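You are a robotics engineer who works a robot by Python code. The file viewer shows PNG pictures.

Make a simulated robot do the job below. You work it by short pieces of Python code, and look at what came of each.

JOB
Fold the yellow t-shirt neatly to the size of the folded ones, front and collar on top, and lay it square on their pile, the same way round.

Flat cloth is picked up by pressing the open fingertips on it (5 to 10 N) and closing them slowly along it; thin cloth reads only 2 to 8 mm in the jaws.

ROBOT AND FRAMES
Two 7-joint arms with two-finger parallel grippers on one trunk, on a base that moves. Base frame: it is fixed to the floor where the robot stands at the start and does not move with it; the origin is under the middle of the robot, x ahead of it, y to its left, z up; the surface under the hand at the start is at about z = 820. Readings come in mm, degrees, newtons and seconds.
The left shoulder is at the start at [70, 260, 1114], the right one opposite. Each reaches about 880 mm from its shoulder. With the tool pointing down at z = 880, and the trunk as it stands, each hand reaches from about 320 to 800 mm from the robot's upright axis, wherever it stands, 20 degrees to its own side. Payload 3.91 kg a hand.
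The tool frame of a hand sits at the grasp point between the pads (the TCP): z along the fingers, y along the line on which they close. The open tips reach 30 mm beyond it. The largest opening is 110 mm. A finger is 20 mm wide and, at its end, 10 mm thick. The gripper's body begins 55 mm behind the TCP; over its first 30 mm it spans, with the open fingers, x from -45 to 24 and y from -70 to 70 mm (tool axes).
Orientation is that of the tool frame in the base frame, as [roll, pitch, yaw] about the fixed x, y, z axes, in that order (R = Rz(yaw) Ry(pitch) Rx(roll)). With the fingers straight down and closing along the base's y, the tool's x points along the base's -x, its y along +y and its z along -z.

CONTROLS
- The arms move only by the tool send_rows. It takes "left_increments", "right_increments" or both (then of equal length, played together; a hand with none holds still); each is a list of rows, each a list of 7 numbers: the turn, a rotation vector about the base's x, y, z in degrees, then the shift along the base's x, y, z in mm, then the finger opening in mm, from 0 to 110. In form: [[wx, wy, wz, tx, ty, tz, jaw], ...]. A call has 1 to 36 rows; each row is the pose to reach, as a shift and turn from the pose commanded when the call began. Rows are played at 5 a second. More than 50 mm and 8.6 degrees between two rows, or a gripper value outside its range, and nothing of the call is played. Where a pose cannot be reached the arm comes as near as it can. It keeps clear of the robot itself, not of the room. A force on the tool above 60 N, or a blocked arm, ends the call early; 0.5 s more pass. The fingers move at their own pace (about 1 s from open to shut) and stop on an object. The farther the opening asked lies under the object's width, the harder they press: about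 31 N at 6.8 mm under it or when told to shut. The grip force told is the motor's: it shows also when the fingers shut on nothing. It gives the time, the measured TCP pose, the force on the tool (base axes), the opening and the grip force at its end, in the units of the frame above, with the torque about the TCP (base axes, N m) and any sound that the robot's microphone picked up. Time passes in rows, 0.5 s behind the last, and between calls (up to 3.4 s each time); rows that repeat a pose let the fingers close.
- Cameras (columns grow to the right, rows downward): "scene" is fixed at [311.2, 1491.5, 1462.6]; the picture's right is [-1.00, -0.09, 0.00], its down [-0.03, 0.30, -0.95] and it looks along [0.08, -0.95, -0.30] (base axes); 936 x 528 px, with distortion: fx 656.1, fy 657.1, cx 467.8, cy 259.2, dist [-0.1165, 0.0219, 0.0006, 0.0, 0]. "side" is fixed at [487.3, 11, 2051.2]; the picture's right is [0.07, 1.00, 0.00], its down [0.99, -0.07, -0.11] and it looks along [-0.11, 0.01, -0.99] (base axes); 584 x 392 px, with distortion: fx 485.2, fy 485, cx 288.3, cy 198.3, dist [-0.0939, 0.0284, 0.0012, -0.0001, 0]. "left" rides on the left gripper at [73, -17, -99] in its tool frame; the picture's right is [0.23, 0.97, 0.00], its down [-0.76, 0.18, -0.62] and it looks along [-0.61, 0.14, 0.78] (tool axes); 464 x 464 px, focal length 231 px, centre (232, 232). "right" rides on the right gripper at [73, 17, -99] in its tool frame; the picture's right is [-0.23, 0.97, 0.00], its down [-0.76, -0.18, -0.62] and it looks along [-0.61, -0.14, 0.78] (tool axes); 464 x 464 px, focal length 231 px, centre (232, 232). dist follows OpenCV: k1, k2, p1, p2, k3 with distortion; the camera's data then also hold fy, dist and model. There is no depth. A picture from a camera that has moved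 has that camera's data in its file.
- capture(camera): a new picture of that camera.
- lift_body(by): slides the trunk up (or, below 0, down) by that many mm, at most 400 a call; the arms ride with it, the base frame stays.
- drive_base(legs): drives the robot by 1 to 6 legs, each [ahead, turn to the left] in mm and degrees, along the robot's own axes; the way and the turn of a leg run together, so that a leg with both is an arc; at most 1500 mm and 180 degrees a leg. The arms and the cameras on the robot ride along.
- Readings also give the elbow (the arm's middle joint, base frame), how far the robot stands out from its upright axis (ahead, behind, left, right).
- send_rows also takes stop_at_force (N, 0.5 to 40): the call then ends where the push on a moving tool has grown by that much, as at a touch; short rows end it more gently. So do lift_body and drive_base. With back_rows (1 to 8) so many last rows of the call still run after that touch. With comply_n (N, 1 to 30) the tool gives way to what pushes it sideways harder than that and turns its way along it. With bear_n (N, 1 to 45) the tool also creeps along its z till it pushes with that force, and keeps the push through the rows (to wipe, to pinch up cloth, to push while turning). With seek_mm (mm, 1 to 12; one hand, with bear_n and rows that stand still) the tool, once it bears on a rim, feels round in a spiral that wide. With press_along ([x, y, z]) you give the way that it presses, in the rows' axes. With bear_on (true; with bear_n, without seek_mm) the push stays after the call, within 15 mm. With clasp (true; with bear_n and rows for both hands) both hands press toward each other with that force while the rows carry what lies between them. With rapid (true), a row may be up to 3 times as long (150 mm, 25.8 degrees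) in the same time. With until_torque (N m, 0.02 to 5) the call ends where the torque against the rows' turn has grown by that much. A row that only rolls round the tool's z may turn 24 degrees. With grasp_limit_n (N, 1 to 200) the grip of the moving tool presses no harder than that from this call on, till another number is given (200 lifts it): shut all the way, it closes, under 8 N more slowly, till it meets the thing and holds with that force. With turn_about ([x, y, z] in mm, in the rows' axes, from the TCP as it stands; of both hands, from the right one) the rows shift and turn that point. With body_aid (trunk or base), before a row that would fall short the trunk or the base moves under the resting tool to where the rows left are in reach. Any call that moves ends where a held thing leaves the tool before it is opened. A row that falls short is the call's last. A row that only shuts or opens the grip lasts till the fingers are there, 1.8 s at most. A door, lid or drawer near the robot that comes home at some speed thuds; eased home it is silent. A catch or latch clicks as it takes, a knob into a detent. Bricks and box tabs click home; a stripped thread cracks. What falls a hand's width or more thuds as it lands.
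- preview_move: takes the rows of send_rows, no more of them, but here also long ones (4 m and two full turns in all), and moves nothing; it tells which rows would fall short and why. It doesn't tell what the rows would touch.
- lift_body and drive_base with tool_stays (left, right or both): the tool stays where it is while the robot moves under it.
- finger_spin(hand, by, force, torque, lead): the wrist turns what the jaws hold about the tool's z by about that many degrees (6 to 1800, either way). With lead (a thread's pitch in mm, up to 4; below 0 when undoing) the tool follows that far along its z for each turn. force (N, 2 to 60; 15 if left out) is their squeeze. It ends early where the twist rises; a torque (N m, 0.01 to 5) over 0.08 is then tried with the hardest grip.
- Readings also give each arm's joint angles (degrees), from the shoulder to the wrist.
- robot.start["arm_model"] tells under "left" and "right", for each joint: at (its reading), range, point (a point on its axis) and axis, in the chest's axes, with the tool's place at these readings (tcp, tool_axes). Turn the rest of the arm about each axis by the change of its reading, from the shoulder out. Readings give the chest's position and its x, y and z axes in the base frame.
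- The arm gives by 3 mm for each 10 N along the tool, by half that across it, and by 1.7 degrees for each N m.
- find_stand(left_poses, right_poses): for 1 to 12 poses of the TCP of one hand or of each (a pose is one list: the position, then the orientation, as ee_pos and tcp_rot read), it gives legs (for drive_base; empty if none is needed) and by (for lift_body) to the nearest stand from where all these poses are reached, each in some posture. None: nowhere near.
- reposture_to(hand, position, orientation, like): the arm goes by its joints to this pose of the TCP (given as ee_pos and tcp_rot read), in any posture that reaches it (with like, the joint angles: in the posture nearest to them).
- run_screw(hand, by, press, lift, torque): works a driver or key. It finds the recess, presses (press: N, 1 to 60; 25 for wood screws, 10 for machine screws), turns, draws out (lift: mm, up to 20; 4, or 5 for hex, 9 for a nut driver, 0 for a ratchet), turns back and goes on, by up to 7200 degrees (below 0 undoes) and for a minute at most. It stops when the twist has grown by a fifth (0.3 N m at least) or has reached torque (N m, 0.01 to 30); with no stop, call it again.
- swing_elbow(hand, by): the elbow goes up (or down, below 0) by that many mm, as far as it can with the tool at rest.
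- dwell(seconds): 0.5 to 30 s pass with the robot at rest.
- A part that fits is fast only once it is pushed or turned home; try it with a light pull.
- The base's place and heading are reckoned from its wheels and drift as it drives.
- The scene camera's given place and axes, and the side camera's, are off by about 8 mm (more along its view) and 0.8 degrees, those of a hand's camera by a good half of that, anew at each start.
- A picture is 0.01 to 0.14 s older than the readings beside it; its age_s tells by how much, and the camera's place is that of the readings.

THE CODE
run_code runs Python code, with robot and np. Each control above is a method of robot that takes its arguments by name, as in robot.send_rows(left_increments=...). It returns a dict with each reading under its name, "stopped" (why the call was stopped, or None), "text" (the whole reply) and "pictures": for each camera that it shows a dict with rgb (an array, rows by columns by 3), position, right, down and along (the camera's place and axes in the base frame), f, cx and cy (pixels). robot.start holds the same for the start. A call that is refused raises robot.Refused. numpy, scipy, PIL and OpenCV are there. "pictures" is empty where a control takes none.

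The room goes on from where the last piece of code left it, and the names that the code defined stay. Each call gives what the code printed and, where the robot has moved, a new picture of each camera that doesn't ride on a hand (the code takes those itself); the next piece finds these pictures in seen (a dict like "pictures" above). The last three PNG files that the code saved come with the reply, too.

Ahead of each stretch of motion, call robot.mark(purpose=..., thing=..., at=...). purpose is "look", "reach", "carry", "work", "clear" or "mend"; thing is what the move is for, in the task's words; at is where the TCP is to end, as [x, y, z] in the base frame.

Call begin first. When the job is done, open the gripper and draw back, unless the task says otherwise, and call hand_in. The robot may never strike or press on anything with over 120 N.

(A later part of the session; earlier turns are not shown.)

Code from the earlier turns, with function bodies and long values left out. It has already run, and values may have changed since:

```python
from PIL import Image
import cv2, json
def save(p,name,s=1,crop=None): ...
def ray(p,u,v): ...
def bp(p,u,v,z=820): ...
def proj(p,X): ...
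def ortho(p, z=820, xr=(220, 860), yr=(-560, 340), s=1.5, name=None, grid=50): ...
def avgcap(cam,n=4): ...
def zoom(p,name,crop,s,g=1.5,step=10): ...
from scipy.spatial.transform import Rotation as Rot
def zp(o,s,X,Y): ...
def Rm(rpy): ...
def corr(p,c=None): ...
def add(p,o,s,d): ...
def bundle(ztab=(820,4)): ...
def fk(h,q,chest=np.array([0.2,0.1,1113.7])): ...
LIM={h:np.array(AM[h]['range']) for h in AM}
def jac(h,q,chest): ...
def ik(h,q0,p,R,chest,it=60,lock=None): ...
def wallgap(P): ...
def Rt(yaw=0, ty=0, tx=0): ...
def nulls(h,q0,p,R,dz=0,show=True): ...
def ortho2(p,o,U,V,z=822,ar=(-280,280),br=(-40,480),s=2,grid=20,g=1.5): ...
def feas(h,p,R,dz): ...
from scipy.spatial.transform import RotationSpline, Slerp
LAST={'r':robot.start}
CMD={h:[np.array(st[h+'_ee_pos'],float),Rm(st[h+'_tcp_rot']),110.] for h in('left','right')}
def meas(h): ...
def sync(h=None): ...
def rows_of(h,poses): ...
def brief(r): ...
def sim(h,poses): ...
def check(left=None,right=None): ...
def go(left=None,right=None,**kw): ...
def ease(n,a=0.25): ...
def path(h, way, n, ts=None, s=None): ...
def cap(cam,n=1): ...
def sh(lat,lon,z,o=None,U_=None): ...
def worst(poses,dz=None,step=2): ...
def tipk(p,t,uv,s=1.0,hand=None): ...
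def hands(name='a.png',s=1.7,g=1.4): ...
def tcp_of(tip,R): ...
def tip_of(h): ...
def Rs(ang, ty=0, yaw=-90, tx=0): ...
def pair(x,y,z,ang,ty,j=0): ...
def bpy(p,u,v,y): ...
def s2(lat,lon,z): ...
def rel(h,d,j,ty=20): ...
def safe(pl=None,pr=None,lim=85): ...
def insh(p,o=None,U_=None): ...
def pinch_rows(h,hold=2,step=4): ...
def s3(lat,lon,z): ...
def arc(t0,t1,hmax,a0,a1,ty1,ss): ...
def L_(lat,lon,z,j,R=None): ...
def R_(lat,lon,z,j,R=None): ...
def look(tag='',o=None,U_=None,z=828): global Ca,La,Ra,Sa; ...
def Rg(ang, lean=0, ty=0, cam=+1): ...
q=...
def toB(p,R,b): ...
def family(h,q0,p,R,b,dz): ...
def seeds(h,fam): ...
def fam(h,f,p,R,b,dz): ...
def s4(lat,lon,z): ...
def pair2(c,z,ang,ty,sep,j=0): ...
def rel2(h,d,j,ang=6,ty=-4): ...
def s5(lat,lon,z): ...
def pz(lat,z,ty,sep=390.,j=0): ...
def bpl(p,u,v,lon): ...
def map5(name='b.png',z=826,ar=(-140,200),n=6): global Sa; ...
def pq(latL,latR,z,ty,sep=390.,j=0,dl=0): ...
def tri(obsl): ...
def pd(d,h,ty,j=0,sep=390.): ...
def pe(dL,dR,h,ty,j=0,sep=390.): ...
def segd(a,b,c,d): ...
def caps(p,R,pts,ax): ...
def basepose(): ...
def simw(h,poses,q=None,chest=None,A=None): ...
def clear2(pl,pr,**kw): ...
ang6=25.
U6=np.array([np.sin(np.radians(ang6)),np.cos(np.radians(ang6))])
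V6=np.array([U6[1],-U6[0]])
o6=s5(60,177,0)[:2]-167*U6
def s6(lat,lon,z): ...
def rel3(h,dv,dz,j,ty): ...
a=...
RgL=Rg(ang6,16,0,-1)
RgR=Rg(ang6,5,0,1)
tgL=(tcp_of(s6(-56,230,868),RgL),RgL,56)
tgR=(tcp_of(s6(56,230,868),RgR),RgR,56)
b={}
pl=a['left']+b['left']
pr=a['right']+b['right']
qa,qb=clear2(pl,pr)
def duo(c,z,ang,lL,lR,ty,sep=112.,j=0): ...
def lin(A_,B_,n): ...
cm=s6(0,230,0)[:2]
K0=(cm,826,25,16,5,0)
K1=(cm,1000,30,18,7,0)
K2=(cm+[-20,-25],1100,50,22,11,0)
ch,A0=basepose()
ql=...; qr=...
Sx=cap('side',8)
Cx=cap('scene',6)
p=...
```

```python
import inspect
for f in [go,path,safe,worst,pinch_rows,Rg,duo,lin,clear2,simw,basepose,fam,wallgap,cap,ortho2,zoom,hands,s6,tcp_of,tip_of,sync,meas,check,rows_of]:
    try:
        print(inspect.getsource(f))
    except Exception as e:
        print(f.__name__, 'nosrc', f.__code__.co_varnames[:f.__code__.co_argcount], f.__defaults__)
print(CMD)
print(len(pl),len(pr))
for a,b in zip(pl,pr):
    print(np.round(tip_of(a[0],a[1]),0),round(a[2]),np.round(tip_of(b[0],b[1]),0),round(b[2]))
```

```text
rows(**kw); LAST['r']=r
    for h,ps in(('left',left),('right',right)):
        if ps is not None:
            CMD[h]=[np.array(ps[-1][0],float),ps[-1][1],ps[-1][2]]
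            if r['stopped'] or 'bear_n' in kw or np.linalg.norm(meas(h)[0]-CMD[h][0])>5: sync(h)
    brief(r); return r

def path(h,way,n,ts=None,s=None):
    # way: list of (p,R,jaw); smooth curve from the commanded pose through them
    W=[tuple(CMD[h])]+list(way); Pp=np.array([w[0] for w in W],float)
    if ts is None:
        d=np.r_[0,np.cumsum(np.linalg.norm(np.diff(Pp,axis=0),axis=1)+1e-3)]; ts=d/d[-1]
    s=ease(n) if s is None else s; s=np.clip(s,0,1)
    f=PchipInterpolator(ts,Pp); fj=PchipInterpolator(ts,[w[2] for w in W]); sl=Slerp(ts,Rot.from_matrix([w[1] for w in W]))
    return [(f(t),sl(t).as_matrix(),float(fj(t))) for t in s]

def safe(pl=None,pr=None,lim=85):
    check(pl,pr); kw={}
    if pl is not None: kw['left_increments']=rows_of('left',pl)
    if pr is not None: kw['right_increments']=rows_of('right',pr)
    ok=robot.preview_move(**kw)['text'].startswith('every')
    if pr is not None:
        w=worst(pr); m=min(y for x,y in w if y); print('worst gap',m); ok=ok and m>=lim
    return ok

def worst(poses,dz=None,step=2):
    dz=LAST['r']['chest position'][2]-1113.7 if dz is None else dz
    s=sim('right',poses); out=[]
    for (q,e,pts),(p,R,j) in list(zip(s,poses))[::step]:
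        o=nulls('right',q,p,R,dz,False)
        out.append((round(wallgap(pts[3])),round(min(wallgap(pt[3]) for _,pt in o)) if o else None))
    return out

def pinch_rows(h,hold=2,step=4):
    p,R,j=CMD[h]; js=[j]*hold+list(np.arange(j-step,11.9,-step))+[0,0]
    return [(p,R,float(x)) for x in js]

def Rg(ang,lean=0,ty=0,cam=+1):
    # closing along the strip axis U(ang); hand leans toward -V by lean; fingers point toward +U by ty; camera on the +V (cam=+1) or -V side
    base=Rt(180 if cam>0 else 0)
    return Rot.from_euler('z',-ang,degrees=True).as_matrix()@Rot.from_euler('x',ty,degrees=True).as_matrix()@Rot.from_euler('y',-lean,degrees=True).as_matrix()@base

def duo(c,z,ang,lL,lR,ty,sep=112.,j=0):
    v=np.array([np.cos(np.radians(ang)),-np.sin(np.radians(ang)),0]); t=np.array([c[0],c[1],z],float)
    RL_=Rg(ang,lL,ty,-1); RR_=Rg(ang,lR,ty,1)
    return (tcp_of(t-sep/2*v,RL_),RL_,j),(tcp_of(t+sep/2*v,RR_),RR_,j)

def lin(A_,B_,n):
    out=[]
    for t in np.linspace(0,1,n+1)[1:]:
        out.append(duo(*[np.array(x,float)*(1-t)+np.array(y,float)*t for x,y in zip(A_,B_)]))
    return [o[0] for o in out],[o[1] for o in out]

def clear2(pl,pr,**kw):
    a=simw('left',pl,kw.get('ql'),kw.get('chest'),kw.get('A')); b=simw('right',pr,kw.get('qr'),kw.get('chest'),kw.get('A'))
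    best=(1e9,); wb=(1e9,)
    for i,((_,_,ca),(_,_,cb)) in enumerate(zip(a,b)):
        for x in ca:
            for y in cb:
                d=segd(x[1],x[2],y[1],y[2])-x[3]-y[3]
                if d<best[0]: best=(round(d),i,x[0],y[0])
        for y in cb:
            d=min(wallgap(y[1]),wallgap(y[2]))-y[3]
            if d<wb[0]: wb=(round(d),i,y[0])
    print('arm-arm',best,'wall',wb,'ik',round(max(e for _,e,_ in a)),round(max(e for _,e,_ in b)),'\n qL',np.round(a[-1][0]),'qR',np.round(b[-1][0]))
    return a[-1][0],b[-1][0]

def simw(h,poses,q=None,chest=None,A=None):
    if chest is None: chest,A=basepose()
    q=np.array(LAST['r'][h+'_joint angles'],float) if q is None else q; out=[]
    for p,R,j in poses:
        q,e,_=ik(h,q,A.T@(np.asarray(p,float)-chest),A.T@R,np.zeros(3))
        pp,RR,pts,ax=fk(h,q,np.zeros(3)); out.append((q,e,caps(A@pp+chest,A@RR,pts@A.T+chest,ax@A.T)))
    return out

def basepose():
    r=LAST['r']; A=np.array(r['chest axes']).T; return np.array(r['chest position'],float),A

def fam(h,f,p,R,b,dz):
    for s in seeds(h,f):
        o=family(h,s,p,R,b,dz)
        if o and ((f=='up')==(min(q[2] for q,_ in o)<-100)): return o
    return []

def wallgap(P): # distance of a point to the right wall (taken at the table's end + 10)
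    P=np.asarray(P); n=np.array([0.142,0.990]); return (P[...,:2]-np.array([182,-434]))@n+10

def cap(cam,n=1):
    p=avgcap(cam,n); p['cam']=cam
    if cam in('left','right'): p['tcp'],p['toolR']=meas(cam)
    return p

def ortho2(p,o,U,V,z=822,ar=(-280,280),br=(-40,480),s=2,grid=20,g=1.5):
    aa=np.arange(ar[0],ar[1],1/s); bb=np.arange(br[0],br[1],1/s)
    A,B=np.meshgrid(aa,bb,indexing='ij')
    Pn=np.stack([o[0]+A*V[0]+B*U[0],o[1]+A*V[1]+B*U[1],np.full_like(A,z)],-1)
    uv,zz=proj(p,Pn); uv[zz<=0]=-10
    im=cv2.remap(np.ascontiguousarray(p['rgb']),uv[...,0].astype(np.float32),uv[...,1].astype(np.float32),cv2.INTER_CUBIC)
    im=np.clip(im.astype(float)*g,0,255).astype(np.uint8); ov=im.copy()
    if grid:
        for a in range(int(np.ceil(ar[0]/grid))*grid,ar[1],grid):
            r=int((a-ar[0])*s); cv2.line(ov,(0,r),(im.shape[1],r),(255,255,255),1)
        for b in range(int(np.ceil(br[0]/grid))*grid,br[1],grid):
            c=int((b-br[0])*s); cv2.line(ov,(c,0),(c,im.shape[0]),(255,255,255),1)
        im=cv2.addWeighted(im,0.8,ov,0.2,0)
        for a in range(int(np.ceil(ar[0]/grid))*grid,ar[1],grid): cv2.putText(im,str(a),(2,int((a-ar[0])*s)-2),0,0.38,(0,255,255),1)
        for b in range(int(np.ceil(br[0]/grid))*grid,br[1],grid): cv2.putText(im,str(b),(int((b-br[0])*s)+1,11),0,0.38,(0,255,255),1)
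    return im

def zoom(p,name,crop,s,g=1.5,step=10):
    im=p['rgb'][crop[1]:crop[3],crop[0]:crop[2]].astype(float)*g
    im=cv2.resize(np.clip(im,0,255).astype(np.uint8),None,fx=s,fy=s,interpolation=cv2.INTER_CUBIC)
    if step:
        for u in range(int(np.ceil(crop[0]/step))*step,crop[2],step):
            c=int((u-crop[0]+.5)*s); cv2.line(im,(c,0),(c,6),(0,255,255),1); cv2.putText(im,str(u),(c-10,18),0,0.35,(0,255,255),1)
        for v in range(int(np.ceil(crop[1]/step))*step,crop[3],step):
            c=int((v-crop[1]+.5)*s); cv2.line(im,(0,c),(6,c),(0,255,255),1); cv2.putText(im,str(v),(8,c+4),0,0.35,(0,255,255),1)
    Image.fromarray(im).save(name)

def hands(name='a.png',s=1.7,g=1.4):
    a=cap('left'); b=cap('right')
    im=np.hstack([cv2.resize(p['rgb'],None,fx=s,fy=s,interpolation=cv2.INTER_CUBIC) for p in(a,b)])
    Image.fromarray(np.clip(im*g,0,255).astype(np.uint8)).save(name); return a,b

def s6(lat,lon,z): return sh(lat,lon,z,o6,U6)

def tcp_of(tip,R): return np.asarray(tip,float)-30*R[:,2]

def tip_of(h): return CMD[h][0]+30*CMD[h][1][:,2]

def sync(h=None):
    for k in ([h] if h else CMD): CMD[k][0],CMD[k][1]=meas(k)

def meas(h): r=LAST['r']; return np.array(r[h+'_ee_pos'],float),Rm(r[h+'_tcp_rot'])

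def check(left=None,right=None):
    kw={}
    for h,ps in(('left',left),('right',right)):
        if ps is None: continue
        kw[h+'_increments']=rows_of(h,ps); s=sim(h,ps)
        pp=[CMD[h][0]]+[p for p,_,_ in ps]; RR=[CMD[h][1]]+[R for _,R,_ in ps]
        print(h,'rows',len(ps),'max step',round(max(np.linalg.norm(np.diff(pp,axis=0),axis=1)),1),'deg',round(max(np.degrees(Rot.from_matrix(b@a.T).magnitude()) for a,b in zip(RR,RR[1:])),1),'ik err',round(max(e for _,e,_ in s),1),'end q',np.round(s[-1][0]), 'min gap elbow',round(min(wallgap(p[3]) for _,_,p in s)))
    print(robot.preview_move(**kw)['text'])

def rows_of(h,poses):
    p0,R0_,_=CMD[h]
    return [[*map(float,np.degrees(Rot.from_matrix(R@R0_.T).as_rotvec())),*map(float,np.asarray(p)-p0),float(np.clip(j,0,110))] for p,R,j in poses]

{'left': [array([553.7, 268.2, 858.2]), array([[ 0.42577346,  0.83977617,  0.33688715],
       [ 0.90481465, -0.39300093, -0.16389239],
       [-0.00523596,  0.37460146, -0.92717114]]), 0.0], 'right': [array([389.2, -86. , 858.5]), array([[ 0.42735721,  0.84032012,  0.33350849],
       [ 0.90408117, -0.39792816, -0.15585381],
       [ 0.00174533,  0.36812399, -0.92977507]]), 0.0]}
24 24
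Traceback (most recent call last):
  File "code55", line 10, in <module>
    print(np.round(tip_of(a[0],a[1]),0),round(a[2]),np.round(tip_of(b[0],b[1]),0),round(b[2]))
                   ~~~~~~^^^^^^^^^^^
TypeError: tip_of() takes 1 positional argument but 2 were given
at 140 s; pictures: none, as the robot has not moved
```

```python
for i,(a,b) in enumerate(zip(pl,pr)):
    print(i,np.round(a[0]+30*a[1][:,2],0),round(a[2]),round(np.degrees(Rot.from_matrix(a[1]@tgL.T if np.shape(tgL)==(3,3) else a[1]@tgL[1].T).magnitude())),'|',np.round(b[0]+30*b[1][:,2],0),round(b[2]),round(np.degrees(Rot.from_matrix(b[1]@tgR.T if np.shape(tgR)==(3,3) else b[1]@tgR[1].T).magnitude())))
print(o6,U6,V6,cm)
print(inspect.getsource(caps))
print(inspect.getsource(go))
p=cap('side',3); pc=corr(p)
im=ortho2(pc,o6,U6,V6,z=828,ar=(-160,160),br=(-60,500),s=2.2)
Image.fromarray(im).save('a.png')
Image.fromarray(cv2.resize(p['rgb'],None,fx=2,fy=2,interpolation=cv2.INTER_CUBIC)).save('b.png')
q=cap('scene',2); Image.fromarray(q['rgb']).save('c.png')
```

```text
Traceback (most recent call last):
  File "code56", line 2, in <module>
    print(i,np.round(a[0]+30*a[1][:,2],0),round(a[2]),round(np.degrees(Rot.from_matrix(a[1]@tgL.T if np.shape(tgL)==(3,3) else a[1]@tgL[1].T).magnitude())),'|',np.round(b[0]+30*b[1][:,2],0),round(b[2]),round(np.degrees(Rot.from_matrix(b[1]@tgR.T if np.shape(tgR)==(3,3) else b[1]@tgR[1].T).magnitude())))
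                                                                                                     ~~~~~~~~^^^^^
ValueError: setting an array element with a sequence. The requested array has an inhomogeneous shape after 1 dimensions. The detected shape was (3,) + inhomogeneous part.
at 140 s; pictures: none, as the robot has not moved
```

```python
print(tgL)
for i,(a,b) in enumerate(zip(pl,pr)):
    print(i,np.round(a[0]+30*a[1][:,2],0),round(a[2]),round(np.degrees(Rot.from_matrix(a[1]@pl[-1][1].T).magnitude())),'|',np.round(b[0]+30*b[1][:,2],0),round(b[2]),round(np.degrees(Rot.from_matrix(b[1]@pr[-1][1].T).magnitude())))
print(o6,U6,V6,cm)
p=cap('side',3); pc=corr(p)
im=ortho2(pc,o6,U6,V6,z=828,ar=(-160,160),br=(-60,500),s=2.2)
Image.fromarray(im).save('a.png')
Image.fromarray(cv2.resize(p['rgb'],None,fx=2,fy=2,interpolation=cv2.INTER_CUBIC)).save('b.png')
q=cap('scene',2); Image.fromarray(q['rgb']).save('c.png')
```

```text
(array([478.33887018,  82.68947526, 896.83785088]), array([[-0.87119896,  0.42261826,  0.24981228],
       [ 0.40624675,  0.90630779, -0.11648938],
       [-0.27563736,  0.        , -0.9612617 ]]), 56)
0 [564. 263. 831.] 14 90 | [399. -91. 832.] 14 91
1 [563. 264. 832.] 24 90 | [398. -90. 833.] 24 91
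2 [561. 265. 834.] 34 90 | [396. -89. 835.] 34 91
3 [558. 266. 837.] 38 90 | [394. -88. 838.] 38 91
4 [556. 267. 843.] 38 90 | [391. -87. 844.] 38 90
5 [555. 268. 855.] 38 90 | [390. -86. 856.] 38 90
6 [557. 267. 872.] 40 90 | [392. -87. 873.] 40 90
7 [552. 253. 878.] 41 84 | [405. -79. 878.] 41 84
8 [547. 240. 882.] 42 78 | [419. -71. 882.] 42 78
9 [542. 227. 886.] 43 72 | [432. -63. 886.] 43 72
10 [537. 215. 888.] 44 65 | [445. -55. 889.] 44 65
11 [532. 202. 890.] 45 59 | [458. -47. 890.] 45 59
12 [527. 190. 891.] 47 53 | [471. -39. 892.] 47 53
13 [523. 178. 892.] 48 48 | [484. -32. 892.] 48 48
14 [519. 166. 892.] 49 42 | [496. -24. 892.] 49 42
15 [514. 155. 891.] 50 37 | [508. -17. 891.] 50 37
16 [510. 144. 890.] 50 31 | [519. -10. 890.] 50 31
17 [506. 133. 888.] 51 26 | [530.  -3. 888.] 51 26
18 [502. 123. 885.] 52 21 | [541.   3. 885.] 52 21
19 [499. 113. 882.] 53 17 | [551.  10. 882.] 53 17
20 [495. 104. 879.] 54 12 | [561.  16. 879.] 54 12
21 [492.  95. 875.] 55 8 | [570.  21. 875.] 55 8
22 [489.  87. 872.] 55 4 | [579.  27. 872.] 55 4
23 [486.  79. 868.] 56 0 | [587.  32. 868.] 56 0
[ 439.38427452 -152.92261982] [0.42261826 0.90630779] [ 0.90630779 -0.42261826] [536.58647472  55.5281712 ]
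at 140 s; pictures: a.png, b.png, c.png
```

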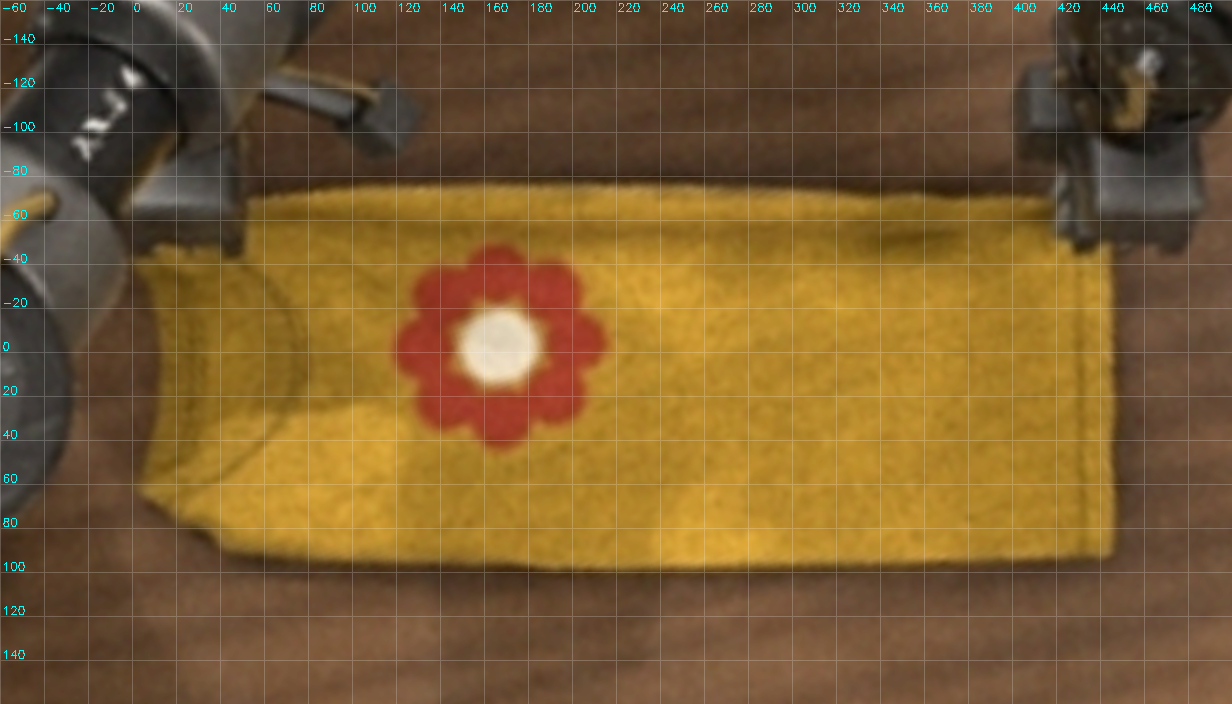

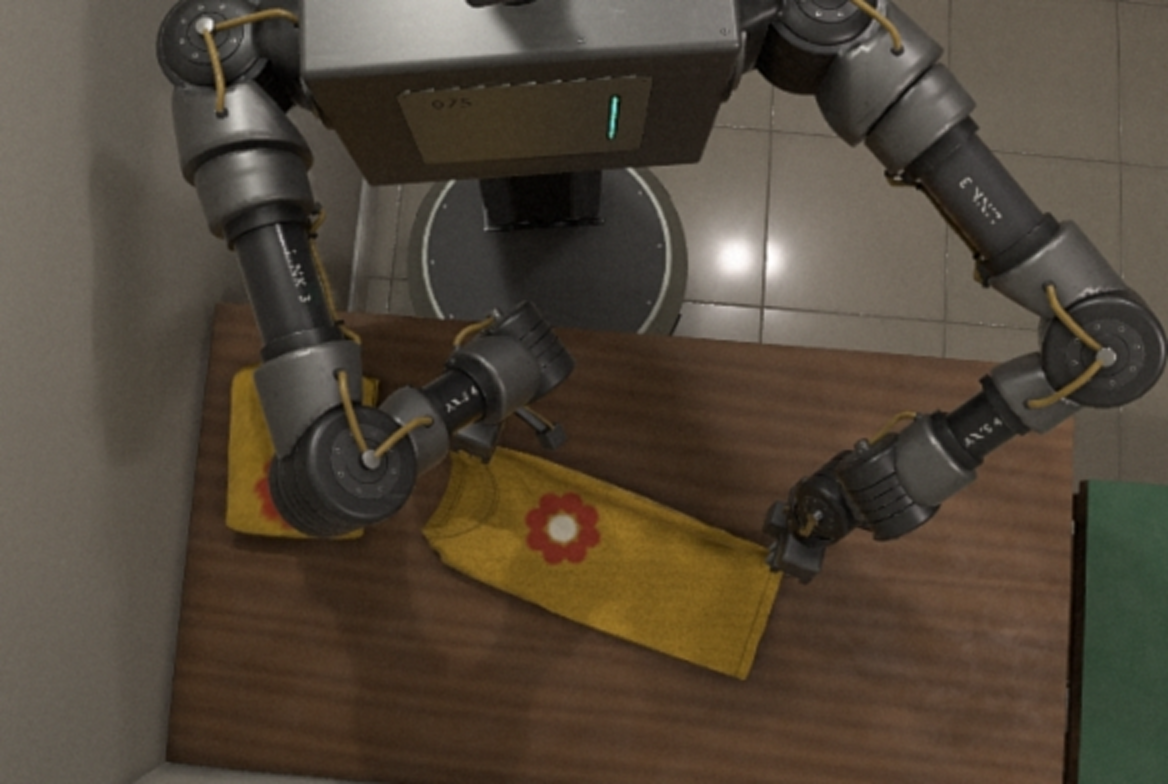

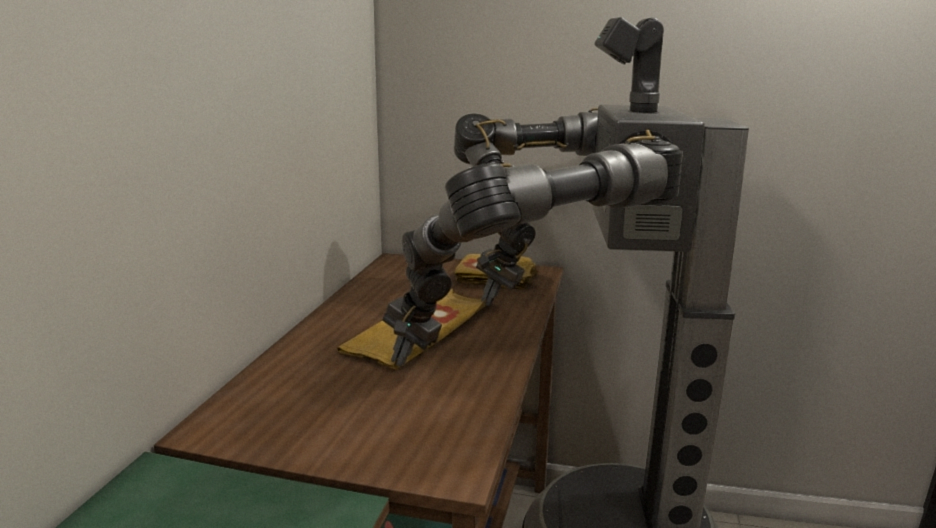

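```python
robot.mark(purpose='clear',thing='yellow t-shirt',at=[float(x) for x in pr[6][0]])
r=go(pl[:7],pr[:7])
p=cap('side',3); pc=corr(p)
im=ortho2(pc,o6,U6,V6,z=828,ar=(-160,160),br=(-60,500),s=2.2)
Image.fromarray(im).save('a.png')
hl,hr=hands('b.png')
```

```text
t 142.6 stopped: None
  left [551.5, 269.2, 901.9] [169.6, -0.1, 65.3] F [-0.8, 0.0, 0.1] open 38.2 g 0.0 q [  98.   36. -122.  100.  -54.   -5.   38.] elb [391.9, 460.0, 1274.0]
  right [386.7, -85.1, 901.1] [170.0, 0.0, 65.3] F [0.0, 0.3, -0.2] open 41.1 g 0.1 q [  97.    1. -120.  124.  -69.  -16.  -35.] elb [448.0, -240.0, 1280.0]
  gap 240 chest [0.2, 0.0, 1248.1] out [600.0, 280.0, 540.0, 330.0]
   left joints allow a turn about the tool's z of : [210.0, -140.0]
   right joints allow a turn about the tool's z of : [200.0, -140.0]
at 143 s; pictures: scene, side, a.png, b.png
```

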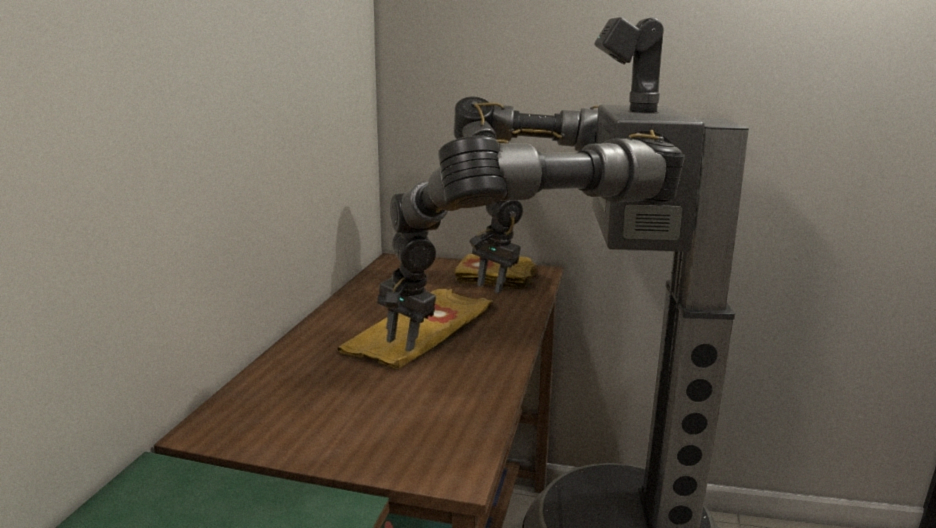

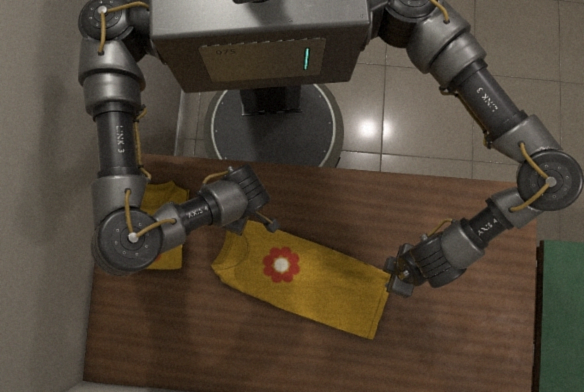

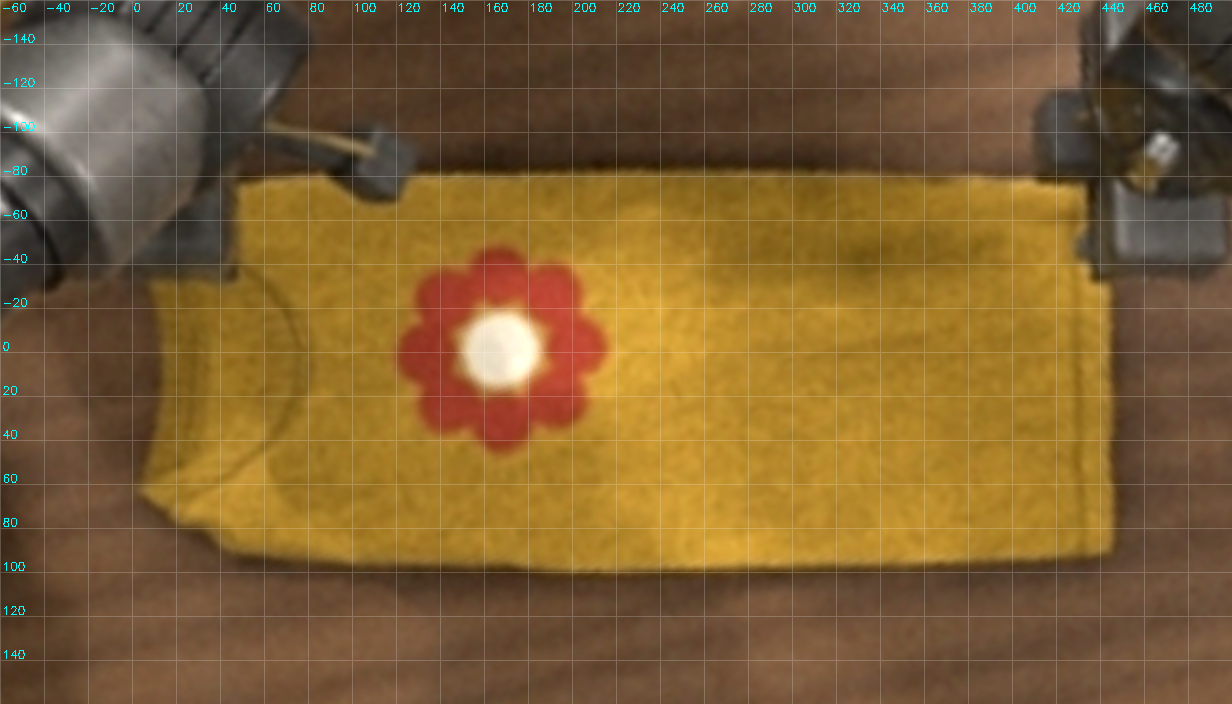

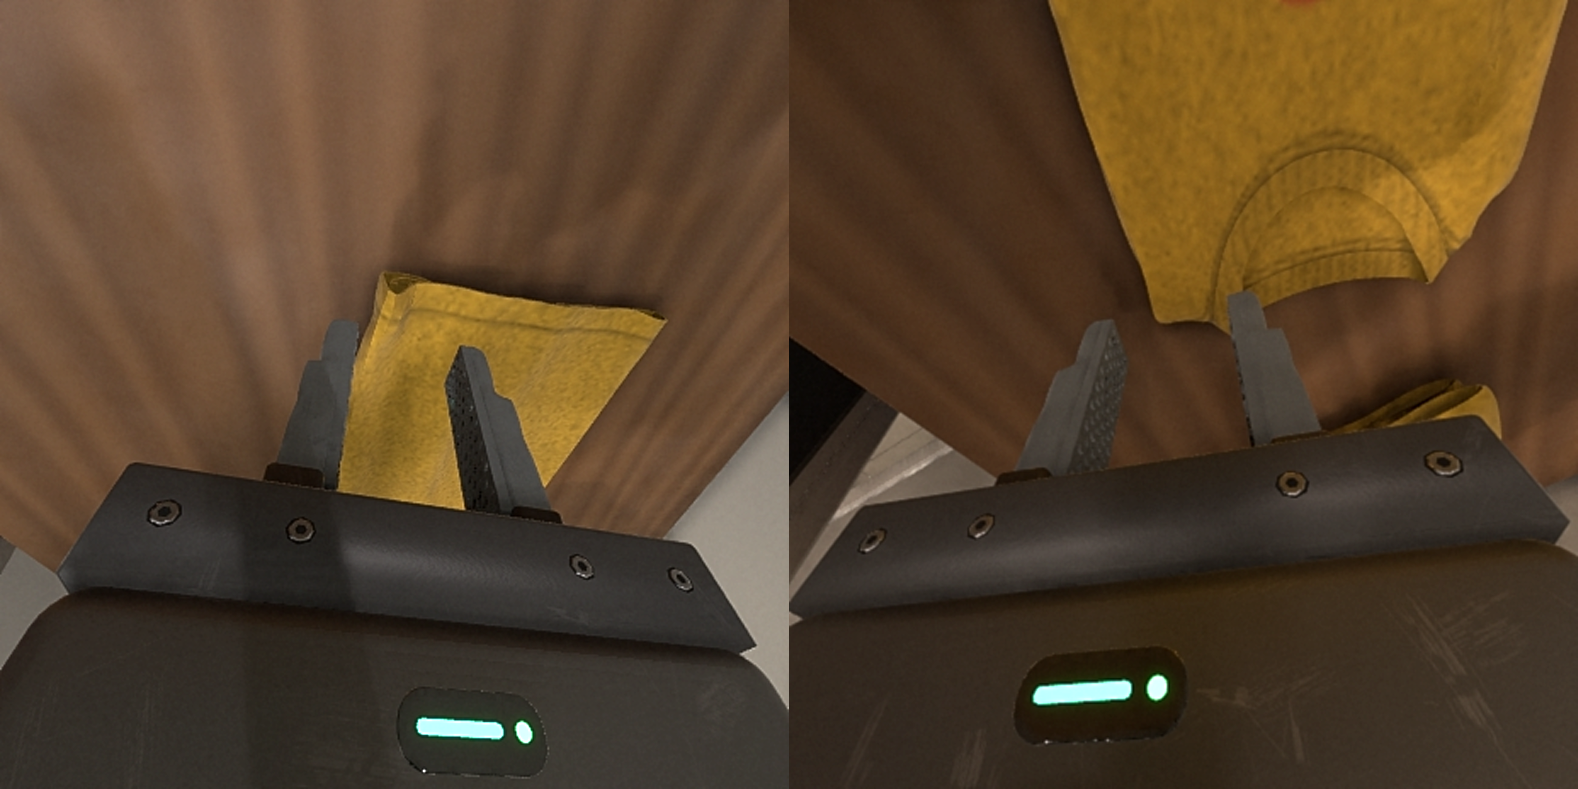

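```python
latm=8
RL=Rg(25,16,0,-1); RR=Rg(25,5,0,1)
tL=s6(latm-56,230,866); tR=s6(latm+56,230,866)
def fly(h,tip1,R1,j1,n,rise=22,rot_end=0.8):
    p0,R0_,j0=CMD[h]; t0=p0+30*R0_[:,2]; sl=Slerp([0,1],Rot.from_matrix([R0_,R1])); out=[]
    for i in range(1,n+1):
        t=i/n; s=0.5*(3*t*t-2*t**3)+0.5*t
        tr=min(1,t/rot_end); sr=0.3*(3*tr*tr-2*tr**3)+0.7*tr
        tip=t0+(np.array(tip1)-t0)*s+np.array([0,0,rise*np.sin(np.pi*s)])
        R=sl(sr).as_matrix(); out.append((tcp_of(tip,R),R,j0+(j1-j0)*s))
    return out
pl=fly('left',tL,RL,56,17); pr=fly('right',tR,RR,56,17)
clear2(pl,pr); print(safe(pl,pr))
```

```text
arm-arm (9, 11, 'body', 'body') wall (114, 0, 'upper') ik 0 0 
 qL [  88.   15. -109.  110.  -66.  -23.  157.] qR [  90.  -15. -116.   51.  -69.   11.    3.]
left rows 17 max step 14.8 deg 7.6 ik err 0.1 end q [  88.   15. -109.  110.  -66.  -23.  157.] min gap elbow 805
right rows 17 max step 17.2 deg 7.6 ik err 0.0 end q [  90.  -15. -116.   51.  -69.   11.    3.] min gap elbow 238
every row is in reach
worst gap 217
True
at 143 s; pictures: scene, side
```

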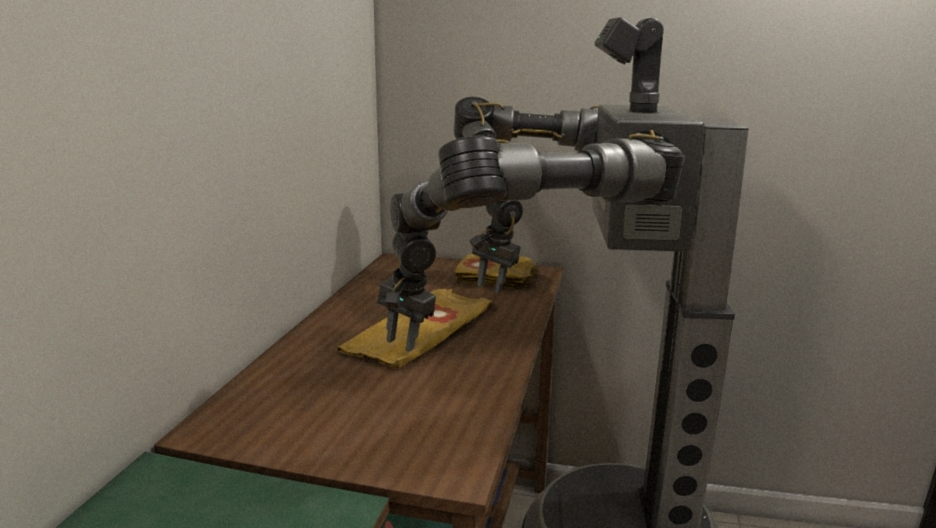

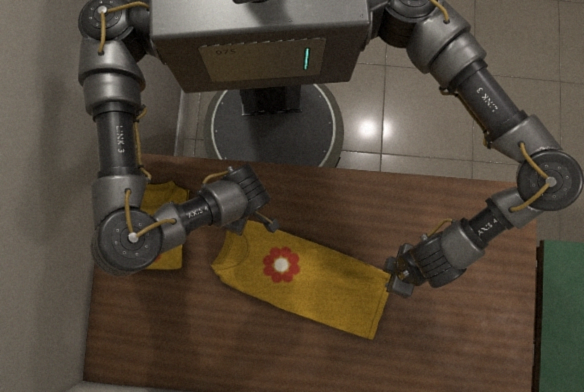

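```python
print(LIM)
cm=s6(latm,230,0)[:2]; print(cm)
K0=(cm,826,25,20,9,0); K1=(cm,1000,32,22,11,0); K2=(cm+[-20,-25],1100,50,26,15,0)
l1,r1=lin(K0,K1,6); l2,r2=lin(K1,K2,6)
qL,qR=clear2(pl+l1+l2,pr+r1+r2)
th=-25
Rz=Rot.from_euler('z',th,degrees=True).as_matrix()
ch0,A0=basepose(); chest=Rz@ch0; A=Rz@A0
c3=(Rz@np.r_[K2[0],0])[:2]
K3=(c3,1100,75,26,15,0); print(c3)
K4=((275,-296),1095,97.5,37,26,-42); K5=((380,-310),990,97.5,37,26,-30); K6=((475,-322),872,97.5,37,26,-12)
for A_,B_ in((K3,K4),(K4,K5),(K5,K6)):
    l,r=lin(A_,B_,6)
    qL,qR=clear2(l,r,ql=qL,qr=qR,chest=chest,A=A)
    out=[]
    for p,R,j in r:
        o=fam('right','up',p,R,(0,0,th),chest[2]-1113.7)
        g=[wallgap(pt[3]) for _,pt in o]
        out.append((round(min(g)),round(max(g)),len(g)) if o else None)
    print(out)
```

```text
{'left': array([[ -66.,  170.],
       [ -23.,  147.],
       [-147.,  147.],
       [   2.,  144.],
       [ -84.,   84.],
       [-115.,  115.],
       [-172.,  172.]]), 'right': array([[ -66.,  170.],
       [ -23.,  147.],
       [-147.,  147.],
       [   2.,  144.],
       [ -84.,   84.],
       [-115.,  115.],
       [-172.,  172.]])}
[543.83693701  52.14722511]
arm-arm (9, 11, 'body', 'body') wall (114, 0, 'upper') ik 0 0 
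 qL [112.  27. -93. 124. -67.   0. 140.] qR [ 119.  -10. -111.   75.  -84.   23.   39.]
[ 486.23040824 -196.77931424]
arm-arm (-1, 5, 'j6', 'j5') wall (48, 5, 'elbow') ik 0 0 
 qL [ 90.  20. -84. 117. -42.  15. 138.] qR [ 126.   -9. -137.  102.  -84.   58.   45.]
[(144, 218, 14), (149, 215, 12), (150, 208, 10), (148, 197, 8), (144, 190, 7), (134, 168, 5)]
arm-arm (-2, 4, 'j6', 'j5') wall (51, 0, 'elbow') ik 0 0 
 qL [ 86.  20. -94. 102. -43.  14. 113.] qR [ 112.  -16. -146.   78.  -78.   48.   44.]
[(135, 167, 5), (137, 160, 4), (139, 160, 4), (141, 162, 4), (144, 157, 3), (148, 160, 3)]
arm-arm (1, 0, 'j6', 'j5') wall (72, 0, 'elbow') ik 0 0 
 qL [  81.   17. -104.   86.  -36.    6.   89.] qR [  95.  -17. -147.   56.  -72.   30.   49.]
[(145, 156, 3), (143, 159, 4), (143, 156, 4), (143, 155, 4), (145, 159, 5), (149, 163, 6)]
at 143 s; pictures: none, as the robot has not moved
```

```python
def unrot(K,th=-25):
    Rz=Rot.from_euler('z',th,degrees=True).as_matrix(); c=Rz.T@np.r_[K[0],0]
    return (c[:2],K[1],K[2]+th)+tuple(K[3:])
seq=[K0,K1,K2,unrot(K4),unrot(K5),unrot(K6)]
L_=[pl[5],pl[11],pl[-1]]; R__=[pr[5],pr[11],pr[-1]]
a,b=duo(*K0); L_.append(a); R__.append(b)
for A_,B_ in zip(seq,seq[1:]):
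    l,r=lin(A_,B_,5); L_+=l; R__+=r
print(len(L_))
print(robot.preview_move(left_increments=rows_of('left',L_),right_increments=rows_of('right',R__))['text'])
```

```text
29
every row is in reach
at 143 s; pictures: scene, side
```

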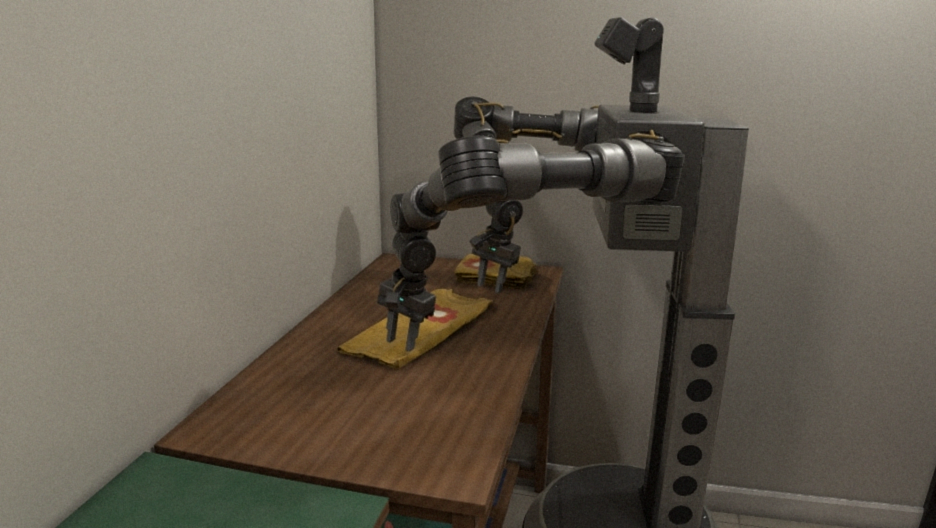

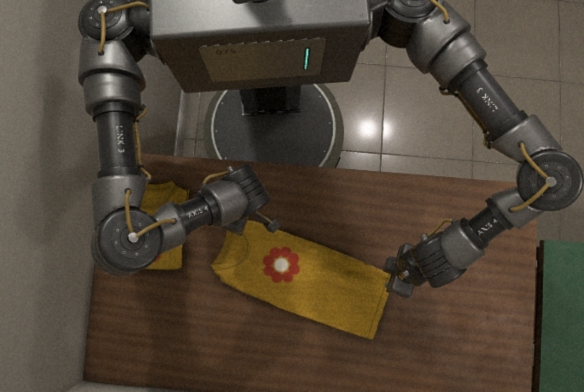

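```python
RL=Rg(25,19,0,-1); RR=Rg(25,8,0,1)
# aim so that the lower fingertip corners stand about 56 mm either side of the strip's middle
tL=s6(latm-54,230,856); tR=s6(latm+58,230,856)
pl=fly('left',tL,RL,56,18,rise=24,rot_end=0.75); pr=fly('right',tR,RR,56,18,rise=24,rot_end=0.75)
clear2(pl,pr)
if safe(pl,pr):
    robot.mark(purpose='reach',thing='yellow t-shirt',at=[float(x) for x in tcp_of(s6(latm+58,230,826),RR)])
    r=go(pl,pr)
    hl,hr=hands('b.png')
    a=ortho2(corr(hl),o6,U6,V6,z=828,ar=(-140,140),br=(60,400),s=2.2); b=ortho2(corr(hr),o6,U6,V6,z=828,ar=(-140,140),br=(60,400),s=2.2)
    Image.fromarray(np.hstack([a,b])).save('a.png')
```

```text
arm-arm (8, 11, 'body', 'body') wall (114, 0, 'upper') ik 0 0 
 qL [  87.   16. -109.  111.  -64.  -28.  156.] qR [  89.  -15. -117.   52.  -68.    7.    5.]
left rows 18 max step 14.2 deg 7.7 ik err 0.1 end q [  87.   16. -109.  111.  -64.  -28.  156.] min gap elbow 809
right rows 18 max step 16.4 deg 7.7 ik err 0.0 end q [  89.  -15. -117.   52.  -68.    7.    5.] min gap elbow 238
every row is in reach
worst gap 217
t 146.5 stopped: None
  left [486.1, 79.1, 884.0] [180.0, 18.9, 155.1] F [-0.3, 0.5, -0.1] open 54.3 g 0.0 q [  87.   16. -110.  111.  -64.  -28.  156.] elb [441.0, 335.1, 1216.0]
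  right [592.7, 29.7, 885.4] [179.7, -8.2, -24.8] F [0.1, 0.1, -0.2] open 55.9 g 0.1 q [  88.  -15. -117.   52.  -69.    7.    5.] elb [427.0, -134.0, 1225.0]
  gap 342 chest [0.3, 0.1, 1247.9] out [660.0, 280.0, 400.0, 330.0]
   left joints allow a turn about the tool's z of : [180.0, -20.0]
   right joints allow a turn about the tool's z of : [180.0, -50.0]
at 147 s; pictures: scene, side, b.png, a.png
```

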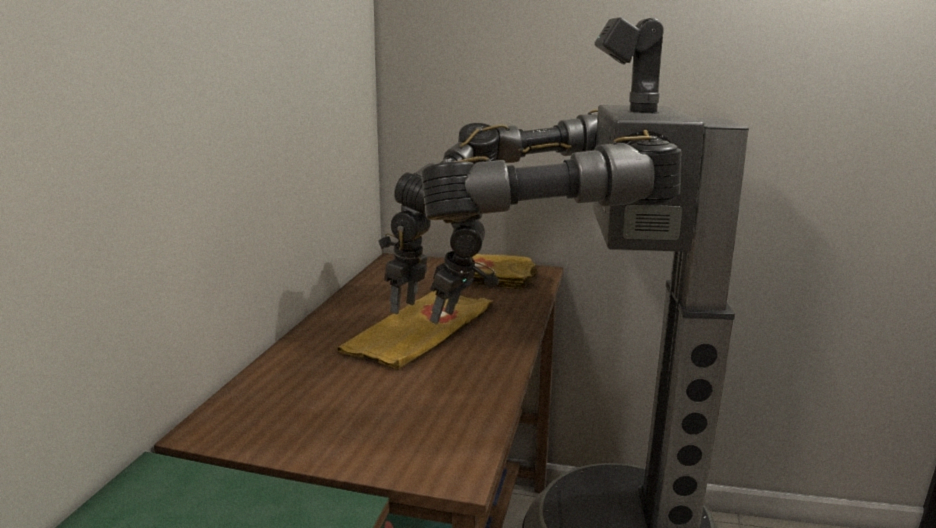

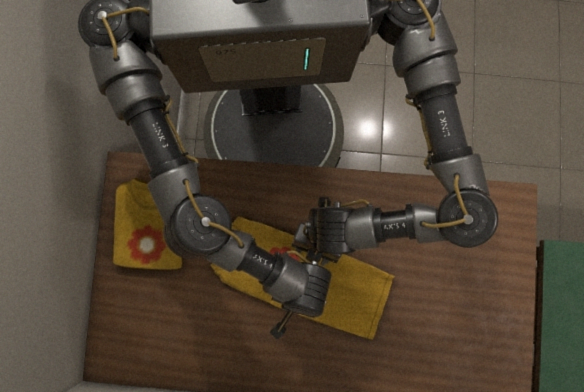

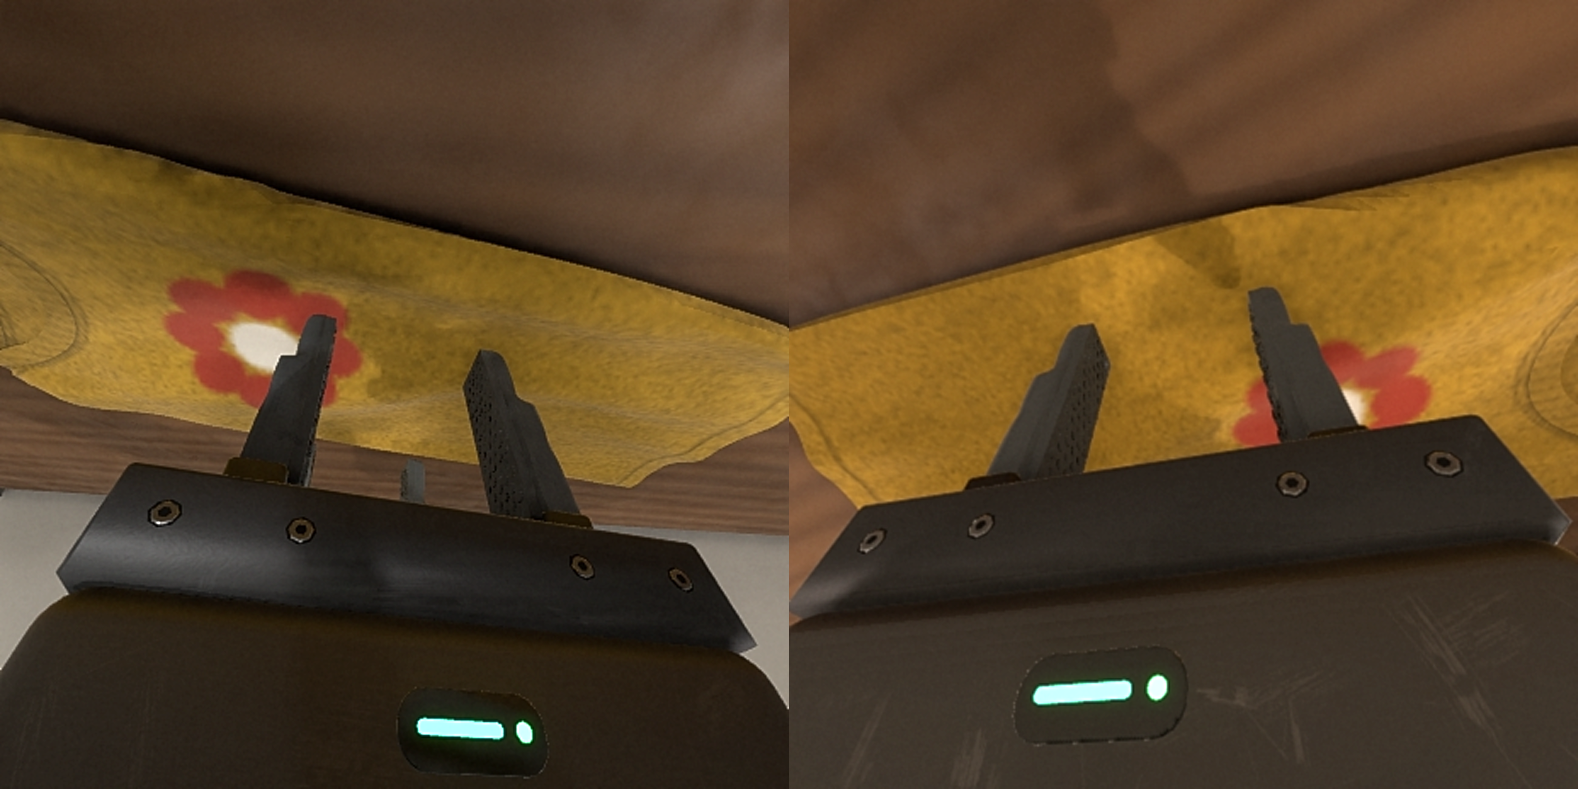

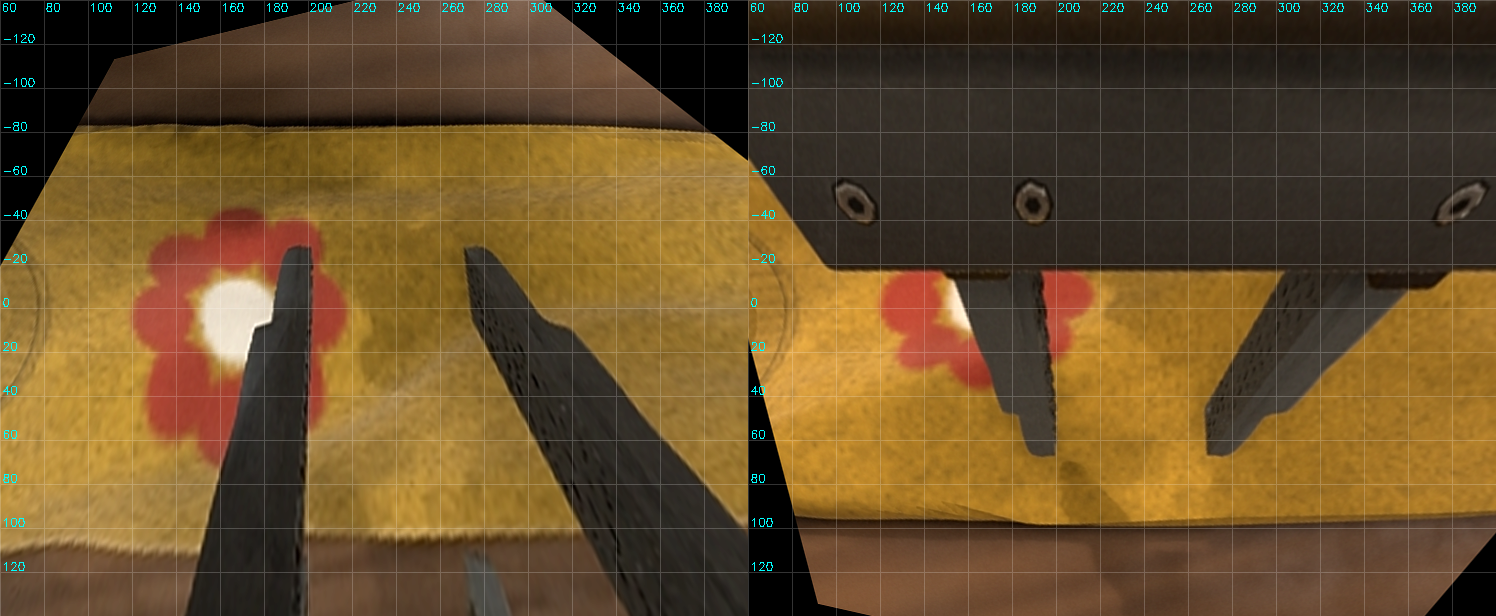

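```python
robot.mark(purpose='reach',thing='yellow t-shirt',at=[float(x) for x in tcp_of(s6(latm+58,230,826),RR)])
dl=path('left',[(tcp_of(s6(latm-54,230,832),RL),RL,56)],4); dr=path('right',[(tcp_of(s6(latm+58,230,831),RR),RR,56)],4)
r=go(dl,dr)
print(tip_of('left'),tip_of('right'))
FL=r['left_force'] if 'left_force' in r else None
r=go(pinch_rows('left',3),pinch_rows('right',3),bear_n=8,press_along=[0,0,-1])
print(r['text'][:1500])
print(insh(tip_of('left'),o6,U6),insh(tip_of('right'),o6,U6))
hl,hr=hands('b.png')
p=cap('side',3); Image.fromarray(ortho2(corr(p),o6,U6,V6,z=828,ar=(-160,160),br=(-60,500),s=2.2)).save('a.png')
```

```text
t 147.8 stopped: None
  left [485.9, 79.4, 859.9] [180.0, 18.9, 155.1] F [-0.2, 0.4, 0.4] open 54.1 g 0.0 q [  84.   16. -111.  108.  -61.  -30.  154.] elb [439.0, 334.0, 1200.0]
  right [592.4, 29.4, 860.0] [179.7, -8.2, -24.9] F [0.2, 0.2, 0.3] open 55.9 g 0.0 q [  86.  -16. -118.   49.  -67.    6.    4.] elb [424.0, -129.0, 1206.0]
  gap 346 chest [0.3, 0.2, 1248.2] out [660.0, 280.0, 400.0, 330.0]
   left joints allow a turn about the tool's z of : [180.0, -20.0]
   right joints allow a turn about the tool's z of : [190.0, -40.0]
[494.89631651  74.96861124 832.        ] [596.40278866  27.63536593 831.        ]
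t 156.3 stopped: None
  left [485.2, 78.4, 855.1] [179.7, 19.1, 155.1] F [0.0, 0.0, 7.8] open 6.5 g 11.7 q [  83.   15. -111.  108.  -61.  -30.  153.] elb [439.0, 333.0, 1195.0]
  right [591.8, 29.7, 854.9] [-179.9, -8.3, -24.9] F [0.2, 1.5, 7.8] open 6.8 g 12.3 q [  85.  -16. -118.   48.  -66.    6.    3.] elb [423.0, -129.0, 1202.0]
  gap 346 chest [-1.4, 0.1, 1248.3] out [660.0, 280.0, 400.0, 330.0]
   left_mean force : [-0.07, 0.03, 7.39]
   right_mean force : [0.13, 0.75, 7.36]
   left joints allow a turn about the tool's z of : [180.0, -20.0]
   right joints allow a turn about the tool's z of : [230.0, -50.0]
time: 156.3
left_ee_pos: [485.2, 78.4, 855.1]
left_tcp_rot: [179.7, 19.1, 155.1]
left_contact_force: [0.0, 0.0, 7.8]
left_mean force: [-0.07, 0.03, 7.39]
left_moment: [-0.04, -0.1, 0.0]
left_opening: 6.5
left_grasp_force: 11.7
left_joint angles: [83.4, 15.4, -111.4, 107.6, -61.1, -30.2, 153.0]
left_elbow: [439.0, 333.0, 1195.0]
right_ee_pos: [591.8, 29.7, 854.9]
right_tcp_rot: [-179.9, -8.3, -24.9]
right_contact_force: [0.2, 1.5, 7.8]
right_mean force: [0.13, 0.75, 7.36]
right_moment: [-0.17, 0.06, -0.07]
right_opening: 6.8
right_grasp_force: 12.3
right_joint angles: [84.9, -16.1, -118.5, 48.0, -66.4, 5.7, 3.1]
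right_elbow: [423.0, -129.0, 1202.0]
left joints allow a turn about the tool's z of: [180.0, -20.0]
right joints allow a turn about the tool's z of: [230.0, -50.0]
trunk travel left (down, up): [-759.0, 181.0]
robot x, y, heading: [-0.3, -1.2, -0.3]
stands out: [660.0, 280.0, 400.0, 330.0]
chest position: [-1.4, 0.1, 1248.3]
chest axes: [[1.0, 0.0, 0.0013], [0.0, 1.0, -0.0001], [-0.0013, 0.0001, 1.0]]
[-46.4 229.2 826.8] [ 65.3 230.  825.2]
at 156 s; pictures: scene, side, b.png, a.png
```

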